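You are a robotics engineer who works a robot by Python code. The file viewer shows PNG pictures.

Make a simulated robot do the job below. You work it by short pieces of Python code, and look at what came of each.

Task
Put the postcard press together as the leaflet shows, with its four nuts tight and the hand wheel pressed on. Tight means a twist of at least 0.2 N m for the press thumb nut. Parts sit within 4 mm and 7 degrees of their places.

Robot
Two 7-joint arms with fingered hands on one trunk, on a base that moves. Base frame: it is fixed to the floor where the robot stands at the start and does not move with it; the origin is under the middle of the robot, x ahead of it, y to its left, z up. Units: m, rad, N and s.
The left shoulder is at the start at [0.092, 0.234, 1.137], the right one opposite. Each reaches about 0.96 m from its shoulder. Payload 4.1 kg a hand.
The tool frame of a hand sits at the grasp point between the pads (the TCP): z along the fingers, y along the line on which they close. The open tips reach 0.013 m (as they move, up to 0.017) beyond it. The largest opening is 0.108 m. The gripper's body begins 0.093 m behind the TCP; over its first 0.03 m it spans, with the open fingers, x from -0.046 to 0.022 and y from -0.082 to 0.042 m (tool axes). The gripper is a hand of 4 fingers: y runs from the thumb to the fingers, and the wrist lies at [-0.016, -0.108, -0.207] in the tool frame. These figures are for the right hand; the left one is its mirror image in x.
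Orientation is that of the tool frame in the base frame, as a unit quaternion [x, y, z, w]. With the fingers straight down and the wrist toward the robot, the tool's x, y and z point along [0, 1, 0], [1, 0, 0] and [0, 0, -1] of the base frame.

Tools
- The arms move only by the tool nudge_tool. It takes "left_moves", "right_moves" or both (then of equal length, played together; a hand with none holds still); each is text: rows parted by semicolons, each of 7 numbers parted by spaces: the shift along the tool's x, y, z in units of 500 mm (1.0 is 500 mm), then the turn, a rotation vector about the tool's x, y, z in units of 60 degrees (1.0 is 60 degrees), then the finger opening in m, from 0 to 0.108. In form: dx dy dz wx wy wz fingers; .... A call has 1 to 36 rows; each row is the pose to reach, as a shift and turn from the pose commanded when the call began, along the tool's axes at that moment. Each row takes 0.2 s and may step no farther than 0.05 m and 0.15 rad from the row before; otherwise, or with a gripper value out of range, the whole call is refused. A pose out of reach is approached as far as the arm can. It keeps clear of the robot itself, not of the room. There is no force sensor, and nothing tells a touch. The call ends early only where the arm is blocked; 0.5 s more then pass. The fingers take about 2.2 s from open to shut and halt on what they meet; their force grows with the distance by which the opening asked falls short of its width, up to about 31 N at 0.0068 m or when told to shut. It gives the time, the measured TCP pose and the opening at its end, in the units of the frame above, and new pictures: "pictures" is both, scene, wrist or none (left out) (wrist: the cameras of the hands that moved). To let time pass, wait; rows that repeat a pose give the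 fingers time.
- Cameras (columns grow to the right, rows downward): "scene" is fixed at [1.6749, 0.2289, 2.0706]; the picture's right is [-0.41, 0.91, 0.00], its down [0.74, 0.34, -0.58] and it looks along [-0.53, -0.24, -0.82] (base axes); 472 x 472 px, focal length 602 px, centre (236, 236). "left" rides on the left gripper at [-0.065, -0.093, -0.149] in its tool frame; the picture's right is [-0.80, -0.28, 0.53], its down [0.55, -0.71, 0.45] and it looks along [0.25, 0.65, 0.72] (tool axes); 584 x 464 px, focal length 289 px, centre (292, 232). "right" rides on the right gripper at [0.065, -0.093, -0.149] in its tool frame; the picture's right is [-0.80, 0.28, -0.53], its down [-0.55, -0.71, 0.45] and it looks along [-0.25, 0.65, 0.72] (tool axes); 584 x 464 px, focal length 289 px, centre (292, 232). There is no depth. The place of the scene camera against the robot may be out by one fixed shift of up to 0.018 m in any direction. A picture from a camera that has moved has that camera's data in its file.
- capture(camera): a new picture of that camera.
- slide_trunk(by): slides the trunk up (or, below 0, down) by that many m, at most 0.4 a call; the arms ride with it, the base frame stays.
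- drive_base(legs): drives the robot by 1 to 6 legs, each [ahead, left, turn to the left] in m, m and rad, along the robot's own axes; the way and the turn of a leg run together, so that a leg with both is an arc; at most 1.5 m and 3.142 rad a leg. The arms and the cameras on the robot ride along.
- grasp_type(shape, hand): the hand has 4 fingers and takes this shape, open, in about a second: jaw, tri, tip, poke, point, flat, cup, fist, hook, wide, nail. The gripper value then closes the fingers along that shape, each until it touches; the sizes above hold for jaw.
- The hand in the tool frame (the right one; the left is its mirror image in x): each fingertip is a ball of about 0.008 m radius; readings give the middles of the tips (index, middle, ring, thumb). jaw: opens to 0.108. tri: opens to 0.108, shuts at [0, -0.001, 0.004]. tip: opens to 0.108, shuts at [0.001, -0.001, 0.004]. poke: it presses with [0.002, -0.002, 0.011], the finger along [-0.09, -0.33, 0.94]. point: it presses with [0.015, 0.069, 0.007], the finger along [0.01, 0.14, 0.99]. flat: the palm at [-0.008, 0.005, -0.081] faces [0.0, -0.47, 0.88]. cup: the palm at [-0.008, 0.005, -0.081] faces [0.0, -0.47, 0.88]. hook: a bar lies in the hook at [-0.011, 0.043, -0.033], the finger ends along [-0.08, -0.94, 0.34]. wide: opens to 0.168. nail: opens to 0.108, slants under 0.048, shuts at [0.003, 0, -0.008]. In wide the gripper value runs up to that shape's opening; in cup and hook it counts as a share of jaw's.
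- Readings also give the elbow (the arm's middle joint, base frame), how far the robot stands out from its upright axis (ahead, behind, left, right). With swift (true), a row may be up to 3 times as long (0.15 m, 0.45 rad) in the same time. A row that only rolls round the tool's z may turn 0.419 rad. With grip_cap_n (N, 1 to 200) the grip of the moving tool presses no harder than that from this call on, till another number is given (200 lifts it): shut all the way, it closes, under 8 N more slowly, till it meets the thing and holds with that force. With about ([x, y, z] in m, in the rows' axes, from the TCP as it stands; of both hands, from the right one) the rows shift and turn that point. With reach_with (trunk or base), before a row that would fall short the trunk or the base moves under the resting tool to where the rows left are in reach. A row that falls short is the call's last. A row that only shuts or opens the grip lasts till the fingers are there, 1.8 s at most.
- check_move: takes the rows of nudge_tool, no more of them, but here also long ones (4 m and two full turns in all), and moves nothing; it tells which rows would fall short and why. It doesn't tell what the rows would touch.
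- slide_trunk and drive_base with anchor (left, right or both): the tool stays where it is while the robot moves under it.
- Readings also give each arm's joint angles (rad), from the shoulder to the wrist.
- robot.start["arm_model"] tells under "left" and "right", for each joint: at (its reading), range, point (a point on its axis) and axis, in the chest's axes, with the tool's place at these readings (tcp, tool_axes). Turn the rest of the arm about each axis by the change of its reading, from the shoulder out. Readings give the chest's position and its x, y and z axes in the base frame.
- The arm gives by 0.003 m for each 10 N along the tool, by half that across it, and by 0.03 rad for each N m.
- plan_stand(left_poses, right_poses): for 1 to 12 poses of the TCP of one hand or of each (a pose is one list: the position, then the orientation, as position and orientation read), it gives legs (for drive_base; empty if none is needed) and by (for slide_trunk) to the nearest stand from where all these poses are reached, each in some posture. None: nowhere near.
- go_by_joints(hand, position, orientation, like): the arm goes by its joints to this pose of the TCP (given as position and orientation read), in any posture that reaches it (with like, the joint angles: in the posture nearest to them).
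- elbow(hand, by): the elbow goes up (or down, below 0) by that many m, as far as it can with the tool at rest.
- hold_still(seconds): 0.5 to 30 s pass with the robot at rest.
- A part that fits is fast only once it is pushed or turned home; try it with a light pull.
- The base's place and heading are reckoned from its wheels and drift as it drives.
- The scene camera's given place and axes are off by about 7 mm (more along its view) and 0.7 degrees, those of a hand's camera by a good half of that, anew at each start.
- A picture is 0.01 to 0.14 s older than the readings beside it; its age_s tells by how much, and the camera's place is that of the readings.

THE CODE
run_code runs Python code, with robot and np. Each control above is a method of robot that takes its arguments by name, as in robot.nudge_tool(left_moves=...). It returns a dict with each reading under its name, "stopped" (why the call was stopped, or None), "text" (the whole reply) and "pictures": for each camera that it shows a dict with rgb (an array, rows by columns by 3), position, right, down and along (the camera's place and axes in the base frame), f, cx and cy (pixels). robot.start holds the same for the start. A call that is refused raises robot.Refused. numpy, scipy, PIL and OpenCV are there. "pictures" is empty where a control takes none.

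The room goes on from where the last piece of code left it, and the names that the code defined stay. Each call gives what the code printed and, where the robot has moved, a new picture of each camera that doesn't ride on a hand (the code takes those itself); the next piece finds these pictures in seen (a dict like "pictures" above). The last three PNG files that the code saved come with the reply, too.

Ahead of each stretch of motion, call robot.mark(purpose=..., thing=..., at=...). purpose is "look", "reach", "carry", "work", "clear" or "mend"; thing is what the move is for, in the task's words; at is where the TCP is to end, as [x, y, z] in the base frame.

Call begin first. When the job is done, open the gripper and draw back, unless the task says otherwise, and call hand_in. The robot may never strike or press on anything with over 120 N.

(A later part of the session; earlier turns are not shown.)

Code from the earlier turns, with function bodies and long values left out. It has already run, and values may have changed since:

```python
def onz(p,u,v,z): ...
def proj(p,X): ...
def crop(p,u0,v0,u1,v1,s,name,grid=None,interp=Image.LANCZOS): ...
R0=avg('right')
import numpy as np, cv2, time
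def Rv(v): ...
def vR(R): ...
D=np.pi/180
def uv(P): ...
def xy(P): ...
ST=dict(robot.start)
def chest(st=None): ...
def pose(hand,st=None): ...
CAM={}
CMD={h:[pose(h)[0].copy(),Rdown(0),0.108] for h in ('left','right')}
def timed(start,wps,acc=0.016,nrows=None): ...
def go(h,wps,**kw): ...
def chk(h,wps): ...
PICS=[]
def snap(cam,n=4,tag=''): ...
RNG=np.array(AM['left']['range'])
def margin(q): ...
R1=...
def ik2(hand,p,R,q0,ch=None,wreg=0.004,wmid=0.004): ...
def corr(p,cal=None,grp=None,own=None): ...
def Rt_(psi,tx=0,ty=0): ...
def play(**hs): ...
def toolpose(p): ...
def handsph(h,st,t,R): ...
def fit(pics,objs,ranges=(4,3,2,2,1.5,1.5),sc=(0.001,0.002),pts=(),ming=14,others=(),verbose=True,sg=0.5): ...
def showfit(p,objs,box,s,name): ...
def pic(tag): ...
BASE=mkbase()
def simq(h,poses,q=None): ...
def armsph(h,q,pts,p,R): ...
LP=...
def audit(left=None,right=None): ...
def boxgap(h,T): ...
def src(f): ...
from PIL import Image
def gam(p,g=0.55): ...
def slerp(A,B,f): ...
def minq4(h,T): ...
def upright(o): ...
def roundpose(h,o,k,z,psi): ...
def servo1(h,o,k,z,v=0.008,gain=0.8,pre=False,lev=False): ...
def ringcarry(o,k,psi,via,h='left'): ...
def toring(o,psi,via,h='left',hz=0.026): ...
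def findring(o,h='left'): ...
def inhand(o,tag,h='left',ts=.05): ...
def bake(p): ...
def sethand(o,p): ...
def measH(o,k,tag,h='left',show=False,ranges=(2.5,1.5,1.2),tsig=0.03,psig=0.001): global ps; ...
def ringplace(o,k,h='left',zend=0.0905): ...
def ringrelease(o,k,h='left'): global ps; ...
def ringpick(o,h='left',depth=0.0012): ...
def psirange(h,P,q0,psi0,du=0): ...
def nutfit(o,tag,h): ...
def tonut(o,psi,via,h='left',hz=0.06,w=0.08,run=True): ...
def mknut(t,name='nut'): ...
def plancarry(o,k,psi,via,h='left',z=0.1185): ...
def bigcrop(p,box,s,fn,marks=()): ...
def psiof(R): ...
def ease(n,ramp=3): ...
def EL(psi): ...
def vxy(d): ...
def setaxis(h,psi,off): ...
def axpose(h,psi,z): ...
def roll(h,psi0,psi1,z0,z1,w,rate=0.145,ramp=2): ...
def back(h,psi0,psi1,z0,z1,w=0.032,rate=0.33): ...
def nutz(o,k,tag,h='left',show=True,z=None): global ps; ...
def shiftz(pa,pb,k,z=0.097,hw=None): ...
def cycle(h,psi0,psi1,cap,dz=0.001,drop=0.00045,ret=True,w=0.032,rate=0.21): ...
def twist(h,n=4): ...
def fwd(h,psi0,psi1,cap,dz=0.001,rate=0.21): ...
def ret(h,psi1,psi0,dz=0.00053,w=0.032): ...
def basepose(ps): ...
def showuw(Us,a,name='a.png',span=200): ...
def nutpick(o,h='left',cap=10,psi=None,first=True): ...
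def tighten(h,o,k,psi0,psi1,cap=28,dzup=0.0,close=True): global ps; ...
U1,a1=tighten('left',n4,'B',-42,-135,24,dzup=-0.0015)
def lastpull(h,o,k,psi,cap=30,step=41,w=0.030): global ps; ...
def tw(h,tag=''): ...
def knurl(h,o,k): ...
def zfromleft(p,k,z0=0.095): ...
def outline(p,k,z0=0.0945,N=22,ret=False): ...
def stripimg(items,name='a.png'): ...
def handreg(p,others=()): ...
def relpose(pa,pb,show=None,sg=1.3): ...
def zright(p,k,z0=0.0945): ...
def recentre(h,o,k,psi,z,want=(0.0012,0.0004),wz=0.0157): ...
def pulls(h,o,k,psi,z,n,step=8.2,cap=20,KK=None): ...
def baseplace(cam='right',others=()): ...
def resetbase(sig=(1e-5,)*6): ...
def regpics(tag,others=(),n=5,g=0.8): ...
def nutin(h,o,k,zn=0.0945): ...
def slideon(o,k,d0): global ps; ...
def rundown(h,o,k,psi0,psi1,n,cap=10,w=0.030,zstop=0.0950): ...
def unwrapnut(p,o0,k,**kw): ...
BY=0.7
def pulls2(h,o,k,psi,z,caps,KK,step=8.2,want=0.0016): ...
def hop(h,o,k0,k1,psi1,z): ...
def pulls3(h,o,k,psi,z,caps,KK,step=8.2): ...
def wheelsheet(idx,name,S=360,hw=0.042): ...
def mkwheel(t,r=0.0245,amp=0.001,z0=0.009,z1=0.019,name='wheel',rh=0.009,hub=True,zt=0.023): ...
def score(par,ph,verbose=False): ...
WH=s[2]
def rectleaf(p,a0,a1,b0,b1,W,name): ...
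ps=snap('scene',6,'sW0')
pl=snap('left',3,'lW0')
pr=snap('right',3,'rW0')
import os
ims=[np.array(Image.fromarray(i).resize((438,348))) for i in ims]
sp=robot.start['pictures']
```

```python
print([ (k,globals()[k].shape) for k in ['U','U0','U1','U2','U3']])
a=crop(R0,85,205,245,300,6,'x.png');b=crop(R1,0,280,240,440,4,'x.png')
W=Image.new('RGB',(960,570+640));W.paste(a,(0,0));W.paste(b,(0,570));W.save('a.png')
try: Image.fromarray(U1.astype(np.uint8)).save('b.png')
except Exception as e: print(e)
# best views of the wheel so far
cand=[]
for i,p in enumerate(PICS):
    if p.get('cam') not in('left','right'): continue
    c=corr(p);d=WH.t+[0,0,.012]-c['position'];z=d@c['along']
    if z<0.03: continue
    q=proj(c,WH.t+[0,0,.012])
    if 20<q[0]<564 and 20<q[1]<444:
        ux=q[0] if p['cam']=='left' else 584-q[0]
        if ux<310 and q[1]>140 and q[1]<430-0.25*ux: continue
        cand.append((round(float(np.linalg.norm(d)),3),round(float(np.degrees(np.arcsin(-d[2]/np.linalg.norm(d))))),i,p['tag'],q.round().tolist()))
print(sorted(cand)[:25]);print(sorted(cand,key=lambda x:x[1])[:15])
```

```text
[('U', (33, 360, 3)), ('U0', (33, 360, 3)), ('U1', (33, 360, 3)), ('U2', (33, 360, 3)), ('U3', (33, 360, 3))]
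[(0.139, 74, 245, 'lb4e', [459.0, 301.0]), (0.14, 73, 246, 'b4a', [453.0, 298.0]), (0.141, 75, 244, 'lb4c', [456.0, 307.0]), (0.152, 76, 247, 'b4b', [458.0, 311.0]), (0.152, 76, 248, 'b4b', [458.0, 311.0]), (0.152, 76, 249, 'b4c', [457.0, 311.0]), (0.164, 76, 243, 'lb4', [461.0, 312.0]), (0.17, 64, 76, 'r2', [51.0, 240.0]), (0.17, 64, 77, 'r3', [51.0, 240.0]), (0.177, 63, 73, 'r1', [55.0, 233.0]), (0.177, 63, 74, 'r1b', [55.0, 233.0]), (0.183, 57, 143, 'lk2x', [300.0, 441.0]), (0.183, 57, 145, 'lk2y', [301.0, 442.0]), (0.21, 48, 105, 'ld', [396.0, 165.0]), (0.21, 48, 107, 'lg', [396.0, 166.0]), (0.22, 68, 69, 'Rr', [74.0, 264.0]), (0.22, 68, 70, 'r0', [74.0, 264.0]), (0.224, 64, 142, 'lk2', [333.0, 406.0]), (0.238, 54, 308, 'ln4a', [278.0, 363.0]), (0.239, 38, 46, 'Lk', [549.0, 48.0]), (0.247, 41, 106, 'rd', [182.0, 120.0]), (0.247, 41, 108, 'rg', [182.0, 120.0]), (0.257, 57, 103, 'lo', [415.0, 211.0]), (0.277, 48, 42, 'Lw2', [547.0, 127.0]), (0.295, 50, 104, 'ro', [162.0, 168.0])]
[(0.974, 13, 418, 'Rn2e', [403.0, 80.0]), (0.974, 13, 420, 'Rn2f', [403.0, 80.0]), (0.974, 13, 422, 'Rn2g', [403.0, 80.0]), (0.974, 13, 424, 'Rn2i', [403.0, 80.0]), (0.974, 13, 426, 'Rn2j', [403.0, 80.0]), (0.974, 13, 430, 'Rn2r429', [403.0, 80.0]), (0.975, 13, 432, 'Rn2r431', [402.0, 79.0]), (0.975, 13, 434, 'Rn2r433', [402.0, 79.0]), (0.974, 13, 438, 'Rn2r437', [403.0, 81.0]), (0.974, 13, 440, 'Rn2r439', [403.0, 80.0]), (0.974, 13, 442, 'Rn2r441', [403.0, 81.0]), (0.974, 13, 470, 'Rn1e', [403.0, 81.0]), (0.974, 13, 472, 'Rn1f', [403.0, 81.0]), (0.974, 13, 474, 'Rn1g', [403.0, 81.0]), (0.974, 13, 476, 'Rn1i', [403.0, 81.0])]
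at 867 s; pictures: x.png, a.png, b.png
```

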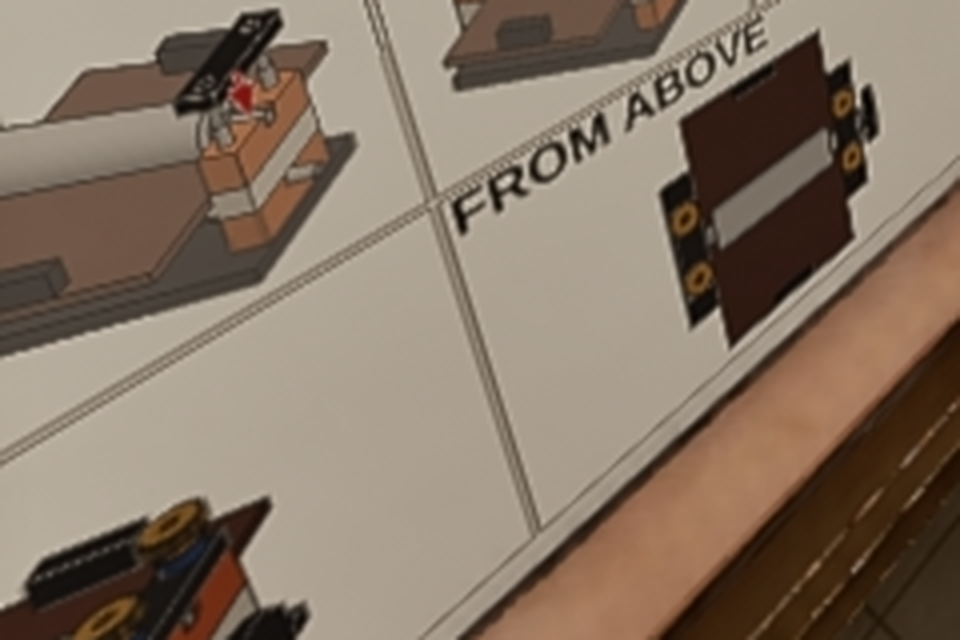

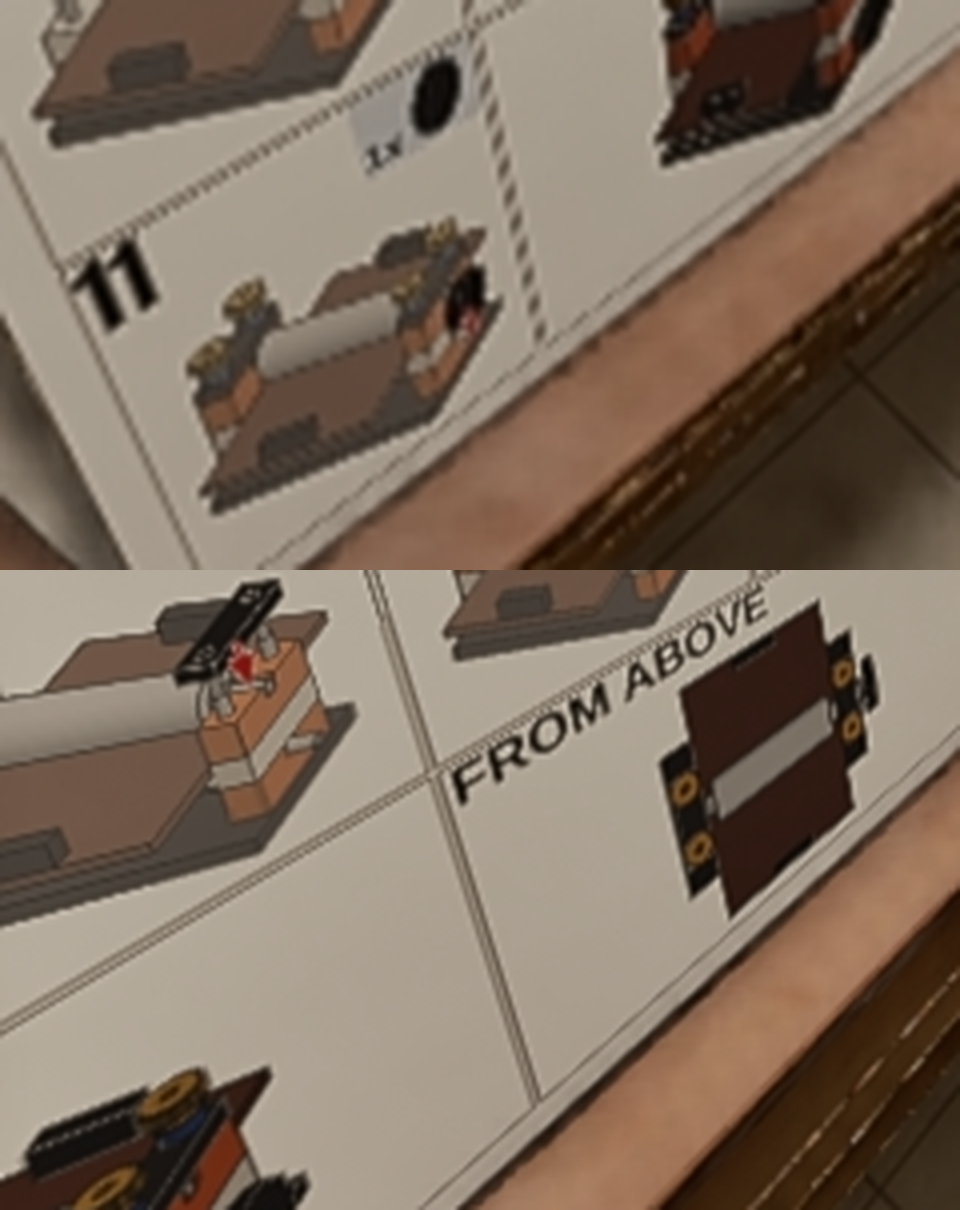

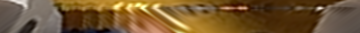

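```python
print(RNG.round(2).tolist())
resetbase()
WC=np.array([1.1501,-0.042,0.8675])
def pickpose(psi,a,h=0.0175,c=WC):
    R=Rt_(psi,0,a);mid=R@np.array([0.0005,0,0.0035]);return xy([c[0],c[1],c[2]+h])-np.array([mid[0],mid[1],0]),R
q0=np.array(ST['left_joint angles'])
ch=chest()
for dz in (0,-0.05,-0.1):
  for psi in(-180,-170):
    for a in (25,30):
        p,R=pickpose(psi,a);c2=(ch[0]+[0,0,dz],ch[1])
        q=q0
        for f in np.linspace(0.1,1,8): q,e,pts=ik2('left',CMD['left'][0]*(1-f)+p*f,slerp(CMD['left'][1],R,f),q,ch=c2,wreg=.006,wmid=.002)
        qa=q;ea=e
        p2=xy([0.80,0.2025,0.896]);R2=Rt_(-90+BY,0,a-90)
        for f in np.linspace(0.1,1,10): q,e,pts=ik2('left',p*(1-f)+p2*f,slerp(R,R2,f),q,ch=c2,wreg=.006,wmid=.002)
        print(dz,psi,a,'pick',qa.round(2),'%.4f m%.2f'%(ea,margin(qa)),'place',q.round(2),'%.4f m%.2f'%(e,margin(q)),'elbow',uv(pts[3]).round(2),'wrist',uv(pts[5]).round(2))
```

```text
[[-1.15, 2.97], [-0.4, 2.57], [-2.57, 2.57], [0.03, 2.51], [-2.86, 2.86], [-2.01, 2.01], [-3.0, 3.0]]
0 -180 25 pick [ 1.26  0.79 -2.09  0.67  0.15  0.86  0.7 ] 0.0004 m0.47 place [ 0.34  0.59 -0.96  1.9   0.15 -0.4   1.8 ] 0.0001 m0.61 elbow [1.24 0.54 0.96] wrist [0.99 0.31 0.97]
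0 -180 30 pick [ 1.24  0.85 -2.02  0.81  0.15  0.73  0.59] 0.0003 m0.55 place [ 0.38  0.61 -0.99  1.93  0.15 -0.51  1.8 ] 0.0001 m0.58 elbow [1.25 0.53 0.97] wrist [0.99 0.31 0.99]
0 -170 25 pick [ 1.31  0.86 -2.14  0.9   0.24  0.61  0.75] 0.0002 m0.43 place [ 0.34  0.58 -0.95  1.9   0.17 -0.41  1.78] 0.0001 m0.61 elbow [1.24 0.54 0.96] wrist [0.99 0.31 0.97]
0 -170 30 pick [ 1.28  0.91 -2.04  1.    0.24  0.48  0.63] 0.0002 m0.53 place [ 0.37  0.6  -0.97  1.94  0.16 -0.52  1.77] 0.0001 m0.58 elbow [1.24 0.53 0.97] wrist [0.99 0.31 0.99]
-0.05 -180 25 pick [ 1.37  0.86 -2.16  0.81  0.17  0.84  0.73] 0.0003 m0.41 place [ 0.43  0.66 -0.99  2.    0.12 -0.49  1.94] 0.0001 m0.51 elbow [1.26 0.52 0.94] wrist [0.99 0.31 0.97]
-0.05 -180 30 pick [ 1.37  0.92 -2.12  0.94  0.21  0.71  0.61] 0.0002 m0.45 place [ 0.48  0.69 -1.03  2.04  0.14 -0.59  1.93] 0.0001 m0.48 elbow [1.27 0.5  0.95] wrist [0.99 0.31 0.99]
-0.05 -170 25 pick [ 1.44  0.91 -2.24  1.01  0.29  0.6   0.76] 0.0002 m0.33 place [ 0.42  0.66 -0.98  2.01  0.14 -0.49  1.92] 0.0001 m0.51 elbow [1.26 0.52 0.94] wrist [0.99 0.31 0.97]
-0.05 -170 30 pick [ 1.42  0.96 -2.17  1.12  0.34  0.47  0.62] 0.0002 m0.39 place [ 0.46  0.67 -1.01  2.04  0.16 -0.6   1.89] 0.0001 m0.47 elbow [1.26 0.5  0.95] wrist [0.99 0.31 0.99]
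-0.1 -180 25 pick [ 1.47  0.92 -2.2   0.88  0.16  0.85  0.78] 0.0002 m0.36 place [ 0.54  0.75 -1.04  2.1   0.11 -0.56  2.09] 0.0001 m0.42 elbow [1.28 0.48 0.93] wrist [0.99 0.31 0.97]
-0.1 -180 30 pick [ 1.49  0.97 -2.2   1.02  0.24  0.72  0.64] 0.0002 m0.36 place [ 0.61  0.77 -1.09  2.13  0.14 -0.65  2.08] 0.0001 m0.39 elbow [1.29 0.47 0.94] wrist [0.99 0.31 0.99]
-0.1 -170 25 pick [ 1.56  0.95 -2.31  1.07  0.3   0.62  0.81] 0.0002 m0.26 place [ 0.54  0.75 -1.04  2.1   0.11 -0.56  2.09] 0.0001 m0.42 elbow [1.28 0.48 0.93] wrist [0.99 0.31 0.97]
-0.1 -170 30 pick [ 1.57  0.99 -2.3   1.2   0.42  0.48  0.61] 0.0002 m0.26 place [ 0.59  0.76 -1.07  2.13  0.16 -0.66  2.05] 0.0001 m0.38 elbow [1.28 0.47 0.94] wrist [0.99 0.31 0.99]
at 867 s; pictures: none, as the robot has not moved
```

```python
PSI_W,A_W=-172,30
pW,RW=pickpose(PSI_W,A_W)
p0,R0_,w0=CMD['left']
pre=pW-RW[:,2]*0.045
wpsW=[dict(p=p0+[0,0,0.034],v=0.02,r=0.012),
      dict(p=xy([0.90,0.175,1.035]),R=Rt_(-135,0,6),w=0.05,v=0.045,om=0.13,r=0.05),
      dict(p=xy([1.09,0.075,1.0]),R=Rt_(-163,0,24),w=0.064,v=0.045,om=0.13,r=0.05),
      dict(p=pre,R=RW,w=0.064,v=0.04,om=0.13)]
TW=timed(CMD['left'],wpsW);print(len(TW));audit(left=TW);print('boxgap',boxgap('left',TW),'minq4',minq4('left',TW))
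chk('left',wpsW+[dict(p=pW,v=0.02)])
for t in TW[:6]: print(uv(t[0]).round(4),round(t[2],3))
```

```text
15
left ik err 0.0009 margin 0.20 end q [ 1.43  0.99 -2.19  1.23  0.41  0.43  0.5 ] leaflet gap 0.060
right ik err 0.0000 margin 0.52 end q [ 0.74  1.32 -0.77  1.42  2.1  -1.33 -1.35] leaflet gap 0.191
arm gap 0.336
boxgap 0.05267957898700171 minq4 1.2289467957440787
16 rows; every row is in reach
left fingertips at the last pose, as now bent (base frame): [[1.081, -0.312, 0.875], [1.079, -0.329, 0.885], [1.112, -0.315, 0.95], [1.129, -0.326, 0.883]]
[0.7766 0.1755 0.9953] 0.034
[0.7778 0.1755 1.0147] 0.034
[0.8061 0.1754 1.0236] 0.038
[0.8443 0.1752 1.0283] 0.043
[0.883  0.1725 1.0314] 0.048
[0.9229 0.1615 1.03  ] 0.052
at 867 s; pictures: scene
```

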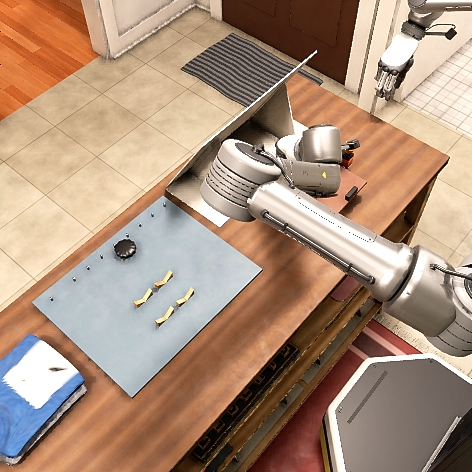

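```python
wpsW[0]=dict(p=p0+[0,0,0.044],v=0.018,r=0.012)
wpsW[1]['p']=xy([0.90,0.175,1.04])
TW=timed(CMD['left'],wpsW)
robot.mark(purpose='clear',thing='thumb nut',at=[float(x) for x in p0+[0,0,0.04]])
print([uv(t[0]).round(3).tolist() for t in TW[:4]])
robot.mark(purpose='reach',thing='hand wheel',at=[float(x) for x in pW])
play(left=TW)
print(np.round(ST['left_joint angles'],2),uv(ST['left_elbow']))
pw1=gam(snap('left',6,'lW1'),0.8);ps1=snap('scene',6,'sW1')
WH.t=xy(WC)
showfit(pw1,[WH],(300,220,500,420),5,'a.png');Image.fromarray(pw1['rgb']).resize((1168,928)).save('b.png')
```

```text
[[0.777, 0.175, 0.995], [0.777, 0.175, 1.012], [0.782, 0.175, 1.029], [0.815, 0.175, 1.033]]
left t=870.7 p [ 1.1074 -0.2982  0.9224] uv [ 1.1467 -0.0177  0.9224] err mm [ 0.  -0.2 -1.6] rot mrad [-0.7  0.3 -0.5] w 0.0615 q [1.419, 1.009, -2.161, 1.243, 0.363, 0.415, 0.527]
[ 1.42  1.01 -2.16  1.24  0.36  0.42  0.53] [1.2918 0.3546 1.2823]
at 871 s; pictures: scene, a.png, b.png
```

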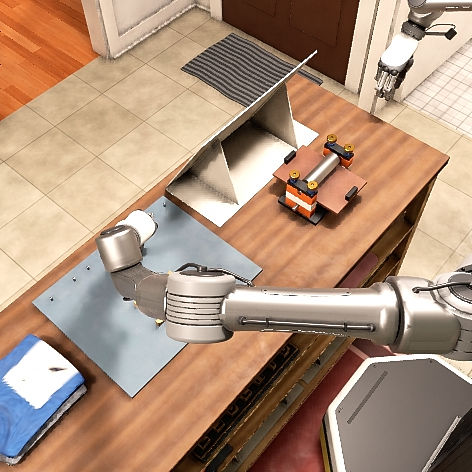

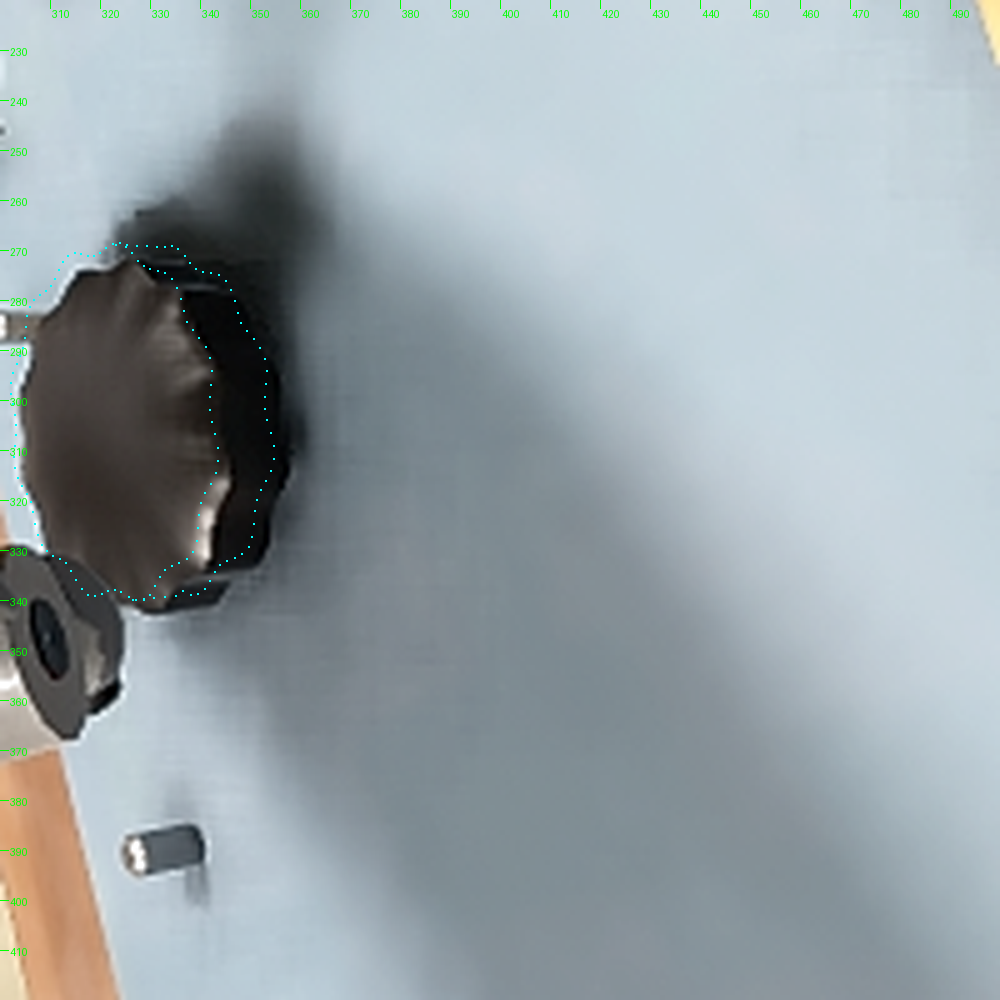

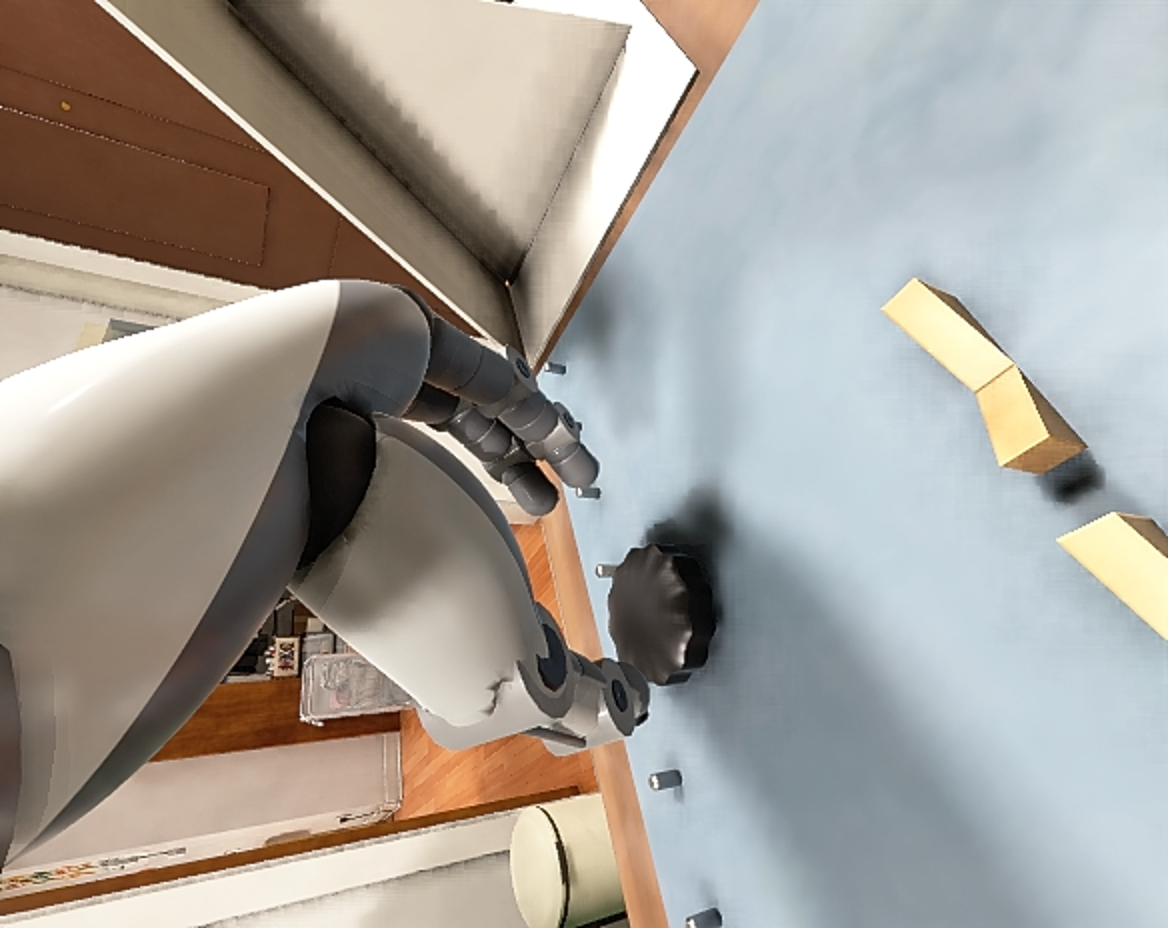

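```python
WH.t=xy(WC+[0.002,0.002,0]);WH.sig=np.array([.003,.003,1e-5,1e-4,1e-4,.2])
pw1g=gam(pic('lW1'),0.6)
fit([pw1g],[WH],ranges=(4,3,2,1.5,1.5),sc=(1e-5,1e-5),ming=8)
showfit(pw1g,[WH],(280,250,380,350),10,'a.png')
print(vR(WH.R)/D,WH.r,WH.amp,WH.z0,WH.z1)
t,R=toolpose(pw1g);print(uv(t),uv(CMD['left'][0]),uv(pose('left')[0]))
c=corr(pw1g)
for (u_,v_) in ((327,390.5),(301,285)): print(uv(onz(c,u_,v_,0.8785)))
```

```text
lW1 wheel 134 med|r| 0.36 in 0.70;
   wheel t [ 1.1533 -0.0409  0.8675] moved [ 1.2 -0.9 -0.   0.  -0.   4.5] sd [0.1 0.1 0.  0.1 0.1 7.4]
   own lW1 [-0.  0.  0. -0.  0. -0.]
[ 0.0003 -0.0005  8.7825] 0.024847893735488607 0.0009029317821008983 0.00914157226702697 0.01891845891858895
[ 1.1462 -0.0181  0.9223] [ 1.1467 -0.0176  0.924 ] [ 1.1467 -0.0177  0.9224]
[ 1.2026 -0.074   0.8785]
[ 1.1196 -0.0707  0.8785]
at 871 s; pictures: a.png
```

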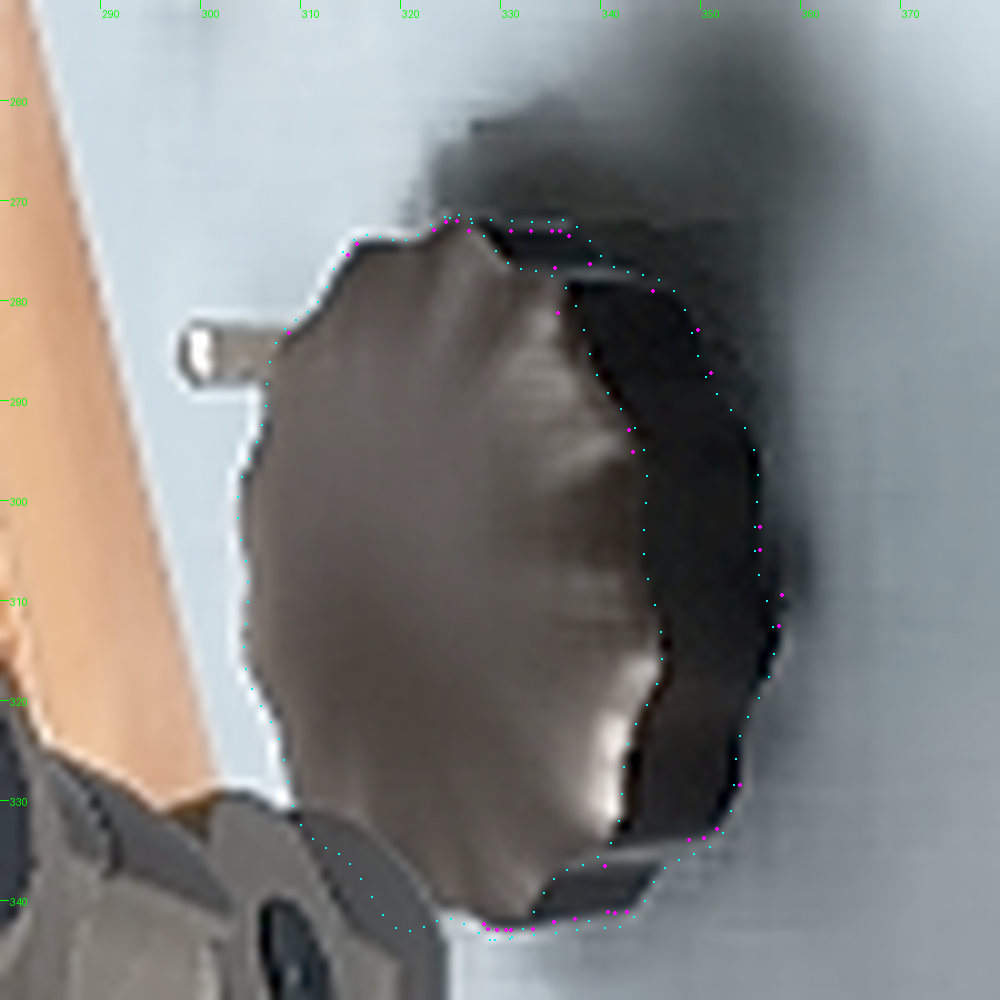

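```python
W2=mkwheel(WH.t.copy(),WH.r,WH.amp,WH.z0,WH.z1);W2.R=WH.R.copy();W2.sig=np.array([.003,.003,.003,1e-4,1e-4,.2])
fit([pw1g],[W2],ranges=(2,1.5,1.5,1.5),sc=(1e-5,1e-5),ming=8)
print(ST['left_fingertips'])
for a in (26,30):
    pW,RW=pickpose(PSI_W,a,0.0185,uv(WH.t))
    T=np.array(ST['left_fingertips']);print(a,uv(pW))
    for i in (0,1,3):
        X=pW+RW@T[i];print(i,(uv(X-WH.t)*1000).round(1),'peg %.4f'%np.linalg.norm(uv(X)-[1.1196,-0.0707,0.8785]))
# earlier logged tip positions vs width in tri
rows=sorted({(round(p['st']['left_width'],3),str(p['st']['left_fingertips'])) for p in PICS if p.get('st',{}).get('left_shape')=='tri' and 0.04<p['st']['left_width']<0.07})
for r in rows[:12]: print(r)
```

```text
lW1 wheel 134 med|r| 0.32 in 0.74;
   wheel t [ 1.1525 -0.0424  0.8661] moved [-0.7 -1.5 -1.4 -0.   0.  -0.9] sd [0.2 0.3 0.3 0.1 0.1 7.3]
   own lW1 [ 0.  0.  0.  0. -0.  0.]
[[-0.0088, 0.0396, 0.0041], [0.0089, 0.0388, 0.0043], [0.0269, -0.0071, -0.0588], [0.0036, -0.0391, 0.0025]]
26 [ 1.153  -0.0389  0.886 ]
0 [-40.3   2.5  11. ] peg 0.0330
1 [-37.3 -13.2  18.5] peg 0.0186
3 [39.   3.1 17.8] peg 0.0801
30 [ 1.1529 -0.0387  0.886 ]
0 [-40.3   2.2  10.5] peg 0.0327
1 [-37.4 -13.   19.2] peg 0.0191
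3 [39.   3.3 18.1] peg 0.0802
(0.04, '[[-0.0086, 0.0271, 0.0033], [0.0099, 0.0287, 0.0042], [0.0271, -0.0075, -0.0599], [0.0018, -0.0281, 0.0038]]')
(0.04, '[[-0.009, 0.0276, 0.0042], [0.0105, 0.0267, 0.0046], [0.0268, -0.0086, -0.0604], [0.0017, -0.0278, 0.0031]]')
(0.041, '[[-0.0092, 0.0278, 0.0036], [0.0088, 0.0288, 0.004], [0.028, -0.0084, -0.0597], [0.0021, -0.0296, 0.0027]]')
(0.041, '[[-0.0103, 0.029, 0.0038], [0.0091, 0.029, 0.0042], [0.027, -0.0076, -0.0604], [0.0017, -0.0302, 0.0028]]')
(0.043, '[[-0.0087, 0.0304, 0.0044], [0.0107, 0.0286, 0.0043], [0.0271, -0.0075, -0.0599], [0.0022, -0.0299, 0.0037]]')
(0.043, '[[-0.0097, 0.0296, 0.0041], [0.0095, 0.0303, 0.0043], [0.027, -0.0076, -0.0604], [0.0033, -0.031, 0.0027]]')
(0.043, '[[-0.0098, 0.0292, 0.0044], [0.01, 0.0281, 0.0041], [0.0278, -0.0074, -0.0596], [0.0015, -0.0294, 0.0039]]')
(0.046, '[[-0.0089, 0.0292, 0.0039], [0.01, 0.0295, 0.0036], [0.0268, -0.0086, -0.0604], [0.0029, -0.0316, 0.0026]]')
(0.049, '[[-0.0087, 0.0324, 0.0052], [0.0098, 0.0317, 0.0031], [0.0265, -0.008, -0.0609], [0.003, -0.0323, 0.0025]]')
(0.049, '[[-0.0091, 0.0328, 0.0044], [0.0093, 0.033, 0.0045], [0.0268, -0.0082, -0.0602], [0.0033, -0.033, 0.0024]]')
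(0.049, '[[-0.01, 0.0315, 0.004], [0.0099, 0.0323, 0.0037], [0.0277, -0.0076, -0.0599], [0.0031, -0.0331, 0.0027]]')
(0.05, '[[-0.0088, 0.0323, 0.0048], [0.0096, 0.0334, 0.005], [0.027, -0.0074, -0.0601], [0.0031, -0.033, 0.0032]]')
at 871 s; pictures: none, as the robot has not moved
```

```python
WH.t=xy([1.153,-0.0414,0.8675]);A_W=28
RW=Rt_(PSI_W,-2.5,A_W);T0=np.array([[-0.0092,0.032,0.0042],[0.0097,0.032,0.0042],[0.003,-0.033,0.0027]])
mid=RW@((T0[0]+T0[1])/4+T0[2]/2);pW=WH.t+np.array([-mid[0],-mid[1],0.0168])
for t_ in T0: print((uv(pW+RW@t_-WH.t)*1000).round(1))
off=CMD['left'][0]-toolpose(pw1g)[0];print(uv(off))
go('left',[dict(p=pW+off*0.8,R=RW,w=0.062,v=0.014,om=0.05)])
pw2=gam(snap('left',6,'lW2'),0.6);t,R=toolpose(pw2);print('landed',(uv(t-pW)*1000).round(1))
W2=mkwheel(WH.t.copy(),WH.r,WH.amp,WH.z0,WH.z1);W2.R=WH.R.copy();W2.sig=np.array([.003,.003,1e-5,1e-4,1e-4,.2])
fit([pw2],[W2],ranges=(3,2,1.5,1.5),sc=(1e-5,1e-5),ming=8)
for i in (0,1,3): print(i,(uv(t+R@np.array(ST['left_fingertips'][i])-W2.t)*1000).round(1))
showfit(pw2,[W2],(240,190,380,350),7,'a.png')
```

```text
[-33.7   4.6  10.2]
[-31.  -11.9  19. ]
[32.3  3.7 14.4]
[0.0005 0.0006 0.0016]
left t=872.0 p [ 1.1077 -0.3189  0.8842] uv [ 1.1521 -0.0377  0.8842] err mm [-0.4  0.4 -1.4] rot mrad [-0.4 -3.7 -1.2] w 0.0615 q [1.326, 0.894, -2.166, 1.004, 0.419, 0.572, 0.532]
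landed [-1.   3.3  1.1]
   lW2 wheel 111 med|r| 0.48 in 0.60;
   wheel t [ 1.1524 -0.0397  0.8675] moved [-0.6  1.7  0.  -0.  -0.  -0.1] sd [0.1 0.1 0.  0.1 0.1 8.1]
   own lW2 [ 0. -0. -0.  0. -0.  0.]
0 [-41.5   5.   11.7]
1 [-38.3 -10.5  19.8]
3 [38.   5.6 15.7]
at 872 s; pictures: scene, a.png
```

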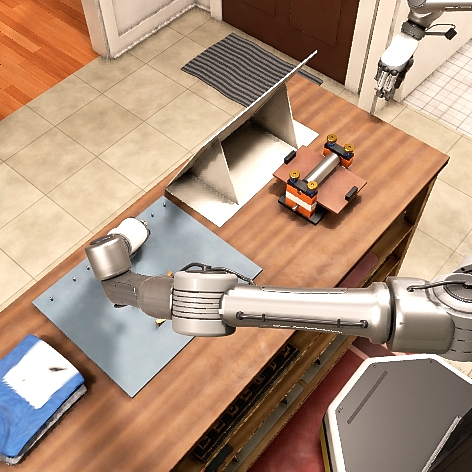

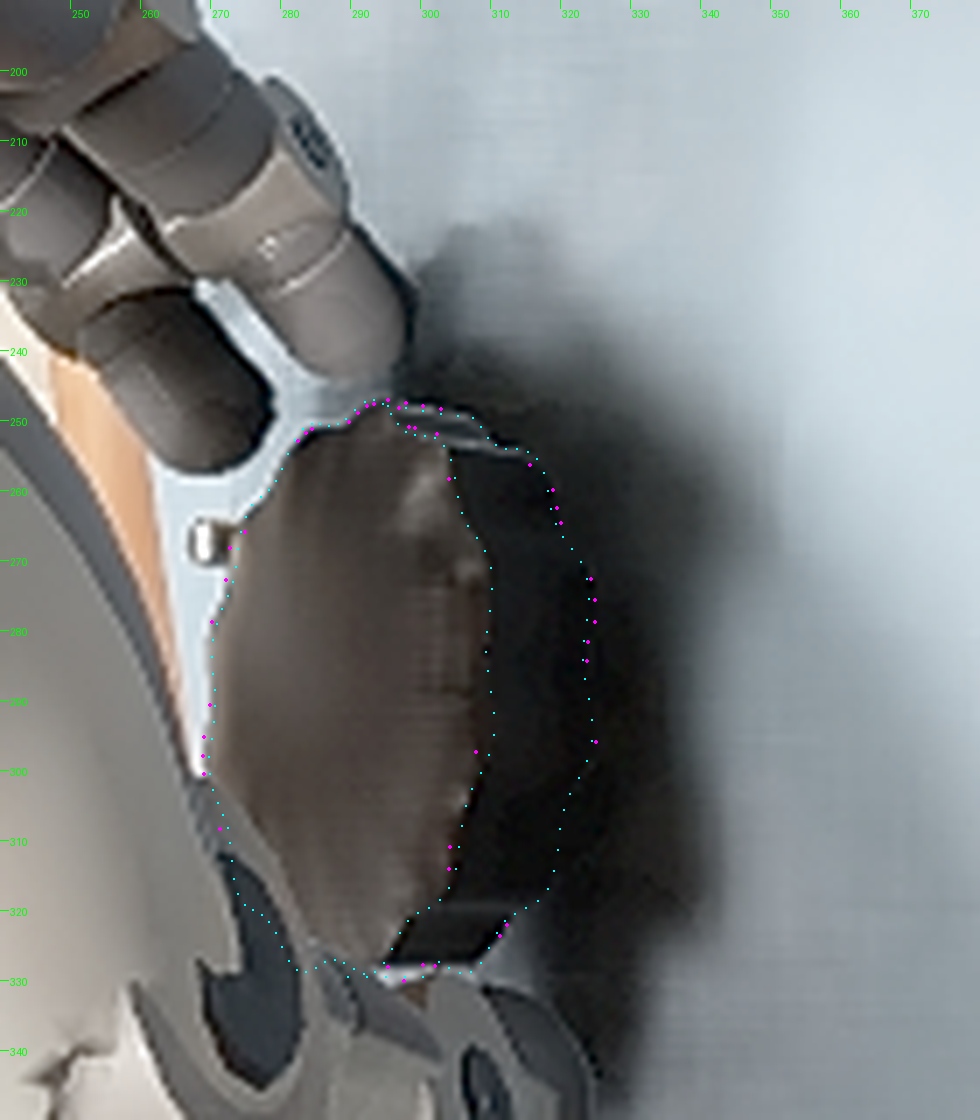

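```python
pc_=CMD['left'][0]+vxy([0.0005,-0.0016,-0.0011])
play(left=[(pc_,RW,0.058),(pc_,RW,0.054),(pc_,RW,0.0),(pc_,RW,0.0),(pc_,RW,0.0)],grip_cap_n=18)
print(ST['left_fingertips'],ST['left_width'])
pw3=gam(snap('left',6,'lW3'),0.6);t,R=toolpose(pw3)
W3=mkwheel(W2.t.copy(),WH.r,WH.amp,WH.z0,WH.z1);W3.R=WH.R.copy();W3.sig=np.array([.003,.003,.001,.05,.05,.2])
fit([pw3],[W3],ranges=(3,2,1.5,1.5),sc=(1e-5,1e-5),ming=8)
for i in (0,1,3): print(i,((t+R@np.array(ST['left_fingertips'][i])-W3.t)@W3.R*1000).round(1))
showfit(pw3,[W3],(240,190,380,350),7,'a.png')
```

```text
left t=873.9 p [ 1.1051 -0.3202  0.8837] uv [ 1.1499 -0.0396  0.8837] err mm [-3.1  0.8 -0.8] rot mrad [ 7.3  5.9 -2.4] w 0.0437 q [1.319, 0.88, -2.168, 0.972, 0.429, 0.599, 0.539]
[[-0.009, 0.0317, 0.0039], [0.0097, 0.0323, 0.0038], [0.0272, -0.0063, -0.07], [0.002, -0.0258, 0.003]] 0.0437
   lW3 wheel 78 med|r| 0.30 in 0.76;
   wheel t [ 1.1508 -0.0411  0.8679] moved [ -1.6  -1.4   0.4 -54.8 -11.9  35.8] sd [0.7 0.9 0.6 5.6 9.  9.8]
   own lW3 [ 0.  0. -0.  0. -0.  0.]
0 [-27.5  16.7  11.1]
1 [-32.6   0.5  18.9]
3 [24.9 -9.3 13.1]
at 874 s; pictures: scene, a.png
```

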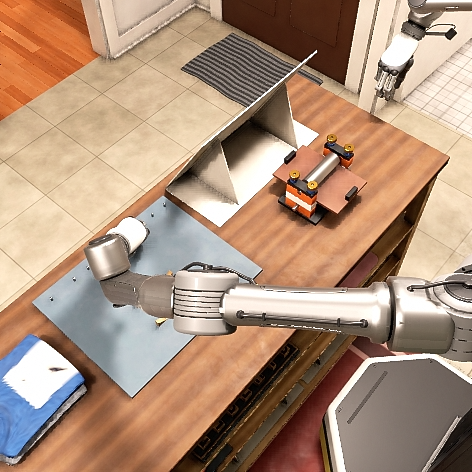

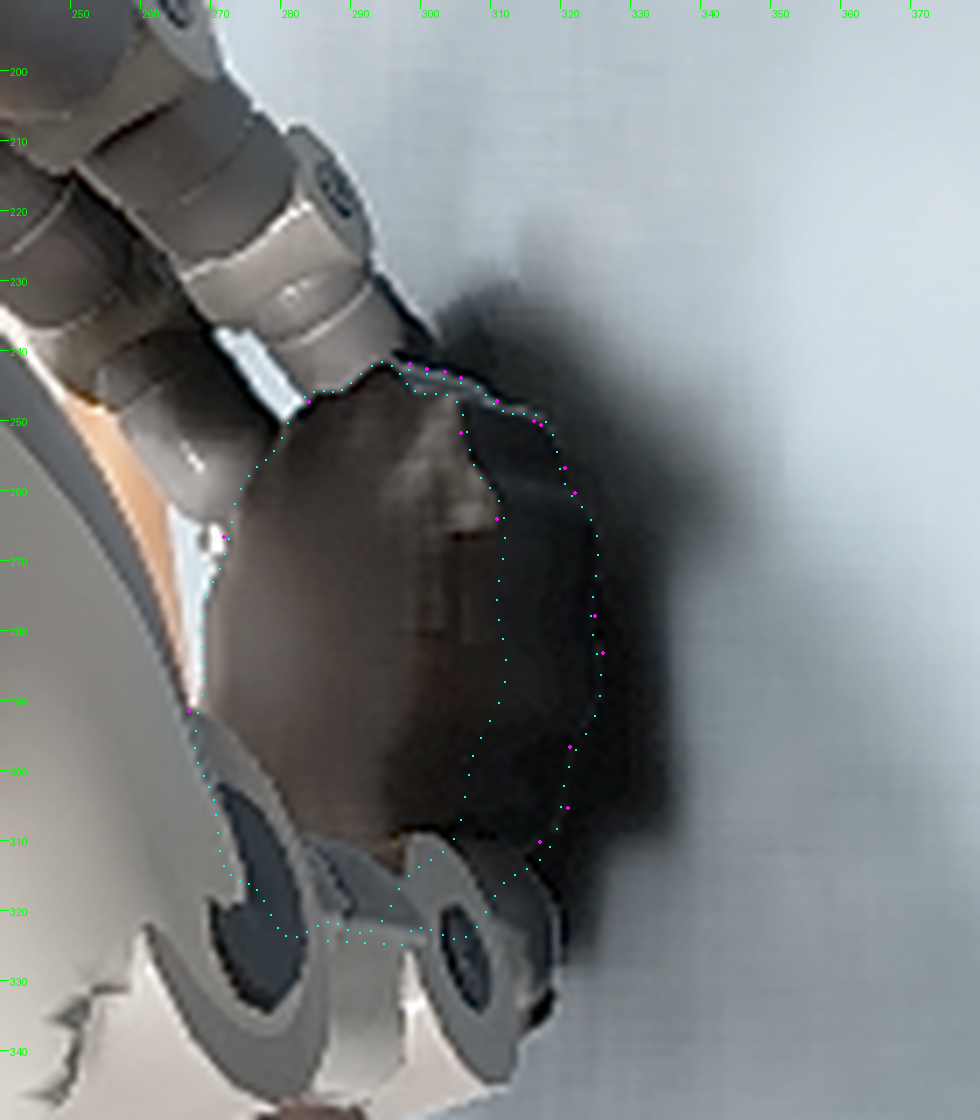

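```python
sethand(W3,pw3)
SH=xy([0.805,0.2025,0.896])
def handpts(h,p,R,w=None):
    C,Rr=handsph(h,ST,p,R);s=1 if h=='right' else -1
    return np.vstack([C,p+R@[s*.065,-.093,-.149],p+R@[-s*.016,-.108,-.207]]),np.r_[Rr,.028,.055]
def pressgap(h,p,R):
    C,Rr=handpts(h,p,R);L=(C-BASE.t)@BASE.R;g=[]
    for lo,hi in (((-.067,-.105,.03),(.067,.105,.063)),((-.092,-.04,0),(.092,.04,.112)),((-.1,-.062,-.011),(.1,.062,0))):
        g.append((np.linalg.norm(np.maximum(0,np.maximum(np.array(lo)-L,L-np.array(hi))),axis=1)-Rr).min())
    return min(g),(C[:,2]-Rr).min()-0.8635
out=[];qr=np.array(ST['right_joint angles'])
for psi in(-90,-70,-50):
  for tx in(0,-15,-30):
    for ty in(-20,0,20,40):
      for cv,cz in((0.38,1.03),(0.42,1.0),(0.42,1.04),(0.46,1.0),(0.46,1.05),(0.36,1.07)):
        R=Rt_(psi,tx,ty);cp=xy([0.803,cv,cz]);p=cp-R@CAM['right'][0]
        d=(SH-cp)@(R@CAM['right'][1]);px=np.array([292+289*d[0]/d[2],232+289*d[1]/d[2]])
        if d[2]<0 or not(50<px[0]<540 and 40<px[1]<420): continue
        if px[0]>235 and px[1]>115: continue
        g,zt=pressgap('right',p,R)
        if g<0.02 or zt<0.02: continue
        q=qr
        for f in(0.33,0.66,1): q,e,pts=ik2('right',CMD['right'][0]*(1-f)+p*f,slerp(CMD['right'][1],R,f),q,wreg=.006,wmid=.002)
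        if e<0.002: out.append((round(float(d[2]),3),psi,tx,ty,cv,cz,px.round().tolist(),round(g,3),round(zt,3),round(margin(q),2),q.round(2).tolist(),uv(pts[3]).round(2).tolist()))
for o in sorted(out)[:60]:
    if o[9]>0.15: print(o)
print(len(out))
```

```text
2
at 874 s; pictures: none, as the robot has not moved
```

```python
print(out)
from collections import Counter
why=Counter();out=[]
for psi in(-110,-90,-70,-50,-30):
  for tx in(20,0,-20):
    for ty in(-40,-20,0,20,40):
      for cv,cz in((0.36,1.0),(0.40,1.03),(0.44,1.0),(0.44,1.06),(0.36,1.08)):
        R=Rt_(psi,tx,ty);cp=xy([0.803,cv,cz]);p=cp-R@CAM['right'][0]
        d=(SH-cp)@(R@CAM['right'][1]);px=np.array([292+289*d[0]/d[2],232+289*d[1]/d[2]])
        if d[2]<0 or not(40<px[0]<550 and 30<px[1]<435): why['fov']+=1;continue
        if px[0]>240 and px[1]>120: why['hand']+=1;continue
        g,zt=pressgap('right',p,R)
        if g<0.02 or zt<0.02: why['gap']+=1;continue
        q=qr
        for f in(0.5,1): q,e,pts=ik2('right',CMD['right'][0]*(1-f)+p*f,slerp(CMD['right'][1],R,f),q,wreg=.006,wmid=.002)
        out.append((round(float(e),3),round(float(d[2]),3),psi,tx,ty,cv,cz,px.round().tolist(),round(g,3),round(zt,3),round(margin(q),2),q.round(2).tolist(),uv(pts[3]).round(2).tolist(),uv(pts[5]).round(2).tolist()))
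print(why,len(out))
for o in sorted(out,key=lambda o:(o[0]>0.002,-o[10]))[:30]: print(str(o).replace('np.float64',''))
```

```text
[(0.249, -90, -30, -20, 0.46, 1.05, [104.0, 181.0], np.float64(0.045), np.float64(0.105), np.float64(0.07), [0.28, 0.36, -1.16, 2.38, -0.89, -1.94, 0.8], [0.48, 0.56, 0.92]), (0.278, -70, -30, -20, 0.46, 1.05, [178.0, 256.0], np.float64(0.02), np.float64(0.105), np.float64(0.13), [0.18, 0.31, -1.02, 2.39, -0.71, -1.54, 0.58], [0.5, 0.6, 0.9])]
Counter({'hand': 154, 'fov': 107, 'gap': 105}) 9
(0.0, 0.192, -30, -20, -20, 0.36, 1.08, [180.0, 425.0], (0.027), (0.116), (0.3), [0.65, 0.51, -0.98, 2.21, 0.2, -1.16, 0.4], [0.45, 0.43, 1.01], [0.74, 0.33, 1.15])
(0.0, 0.183, -50, -20, -40, 0.36, 1.08, [45.0, 282.0], (0.037), (0.16), (0.29), [0.55, 0.36, -0.93, 2.23, -0.34, -1.58, 0.29], [0.49, 0.46, 0.97], [0.75, 0.38, 1.17])
(0.0, 0.199, -90, -20, -40, 0.44, 1.06, [46.0, 55.0], (0.06), (0.14), (0.21), [0.09, -0.05, -0.84, 2.27, -1.19, -1.79, 0.09], [0.63, 0.63, 0.89], [0.78, 0.49, 1.15])
(0.0, 0.242, -70, -20, -40, 0.44, 1.06, [117.0, 166.0], (0.033), (0.14), (0.2), [0.19, 0.07, -0.9, 2.31, -0.89, -1.71, 0.08], [0.58, 0.59, 0.89], [0.76, 0.48, 1.15])
(0.0, 0.247, -90, -20, -20, 0.44, 1.06, [133.0, 156.0], (0.026), (0.096), (0.18), [0.05, 0.02, -0.83, 2.33, -0.89, -1.72, 0.36], [0.6, 0.65, 0.88], [0.75, 0.48, 1.13])
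(0.0, 0.259, -50, -20, -40, 0.44, 1.06, [152.0, 257.0], (0.029), (0.14), (0.16), [0.29, 0.2, -0.96, 2.35, -0.59, -1.59, 0.09], [0.54, 0.55, 0.91], [0.75, 0.46, 1.15])
(0.0, 0.276, -30, 0, -40, 0.44, 1.06, [228.0, 293.0], (0.027), (0.106), (0.15), [0.68, 0.44, -1.21, 2.36, -0.04, -1.72, 0.24], [0.48, 0.42, 1.0], [0.78, 0.43, 1.16])
(0.059, 0.247, -30, -20, -40, 0.44, 1.06, [165.0, 352.0], (0.03), (0.14), (0.02), [0.54, 0.44, -0.94, 2.46, 2.84, 1.49, -2.98], [0.46, 0.46, 0.97], [0.78, 0.48, 1.1])
(0.077, 0.175, -30, -20, -40, 0.36, 1.08, [54.0, 372.0], (0.039), (0.16), (0.02), [2.19, 0.34, -2.55, 2.27, 2.84, 1.23, -0.84], [0.66, 0.35, 1.49], [0.67, 0.33, 1.15])
at 874 s; pictures: none, as the robot has not moved
```

```python
def placepose(gap,Wm=None):
    """left tool pose with the hub face 'gap' beyond u of the shaft end"""
    Wm=Wm or W3;tl,Rl=Wm.tool;ax=Rl[:,2]     # wheel axis in tool frame (toward dome)
    Rn=Rt_(-90+BY,0,A_W-90);a=Rn@ax;b=BASE.R[:,0];c=np.cross(a,b);Rn=Rv(c/np.linalg.norm(c)*np.arcsin(np.linalg.norm(c)))@Rn
    return BASE.W(np.array([0.108+gap,0,0.0218]))-Rn@tl,Rn
pP,RP=placepose(0.004);print(uv(pP),vR(Rt_(-90+BY,0,A_W-90).T@RP)/D,W3.tool[0],W3.tool[1][:,2])
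CL,RL_=handpts('left',pP,RP)
why=Counter();out=[]
for psi in(-90,-70,-50,-30,-10):
  for tx in(20,0,-20):
    for ty in(-50,-35,-20,0):
      for cv,cz in((0.2,1.09),(0.24,1.09),(0.2,1.13),(0.24,1.13),(0.2,1.17)):
        R=Rt_(psi,tx,ty);cp=xy([0.803,cv,cz]);p=cp-R@CAM['right'][0]
        d=(SH-cp)@(R@CAM['right'][1]);px=np.array([292+289*d[0]/d[2],232+289*d[1]/d[2]])
        if d[2]<0 or not(45<px[0]<550 and 40<px[1]<420): why['fov']+=1;continue
        if px[0]>235 and px[1]>120: why['hand']+=1;continue
        g,zt=pressgap('right',p,R)
        if g<0.025: why['gap']+=1;continue
        C,Rr=handpts('right',p,R);gl=(np.linalg.norm(C[:,None]-LP,axis=2)-Rr[:,None]).min();gh=(np.linalg.norm(C[:,None]-CL,axis=2)-Rr[:,None]-RL_).min()
        if gl<0.035 or gh<0.04: why['leaf/left']+=1;continue
        q=qr
        for f in(0.5,1): q,e,pts=ik2('right',CMD['right'][0]*(1-f)+p*f,slerp(CMD['right'][1],R,f),q,wreg=.006,wmid=.002)
        out.append((round(float(e),3),round(float(d[2]),3),psi,tx,ty,cv,cz,px.round().tolist(),round(g,3),round(gl,3),round(gh,3),round(margin(q),2),q.round(2).tolist(),uv(pts[3]).round(2).tolist()))
print(why,len(out))
for o in sorted(out,key=lambda o:(o[0]>0.002,o[1]))[:30]: print(str(o).replace('np.float64',''))
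```

```text
[0.8255 0.2036 0.8974] [-2.9507 -3.5741 -1.5689] [-0.0056 -0.0001  0.0156] [ 0.4127  0.0583 -0.909 ]
Counter({'fov': 220, 'gap': 53, 'leaf/left': 24}) 3
(0.0, 0.151, -10, 20, -35, 0.24, 1.09, [50.0, 198.0], (0.048), (0.036), (0.047), (0.69), [1.24, 0.56, -1.37, 1.83, 0.76, -1.18, -0.04], [0.49, 0.31, 1.19])
(0.0, 0.153, -30, 20, -35, 0.24, 1.09, [63.0, 177.0], (0.04), (0.04), (0.068), (0.65), [1.23, 0.59, -1.37, 1.83, 0.71, -1.36, 0.25], [0.48, 0.31, 1.19])
(0.0, 0.179, -30, 20, -35, 0.24, 1.13, [48.0, 172.0], (0.064), (0.038), (0.095), (0.64), [1.32, 0.62, -1.37, 1.87, 0.8, -1.37, 0.26], [0.48, 0.31, 1.23])
at 874 s; pictures: none, as the robot has not moved
```

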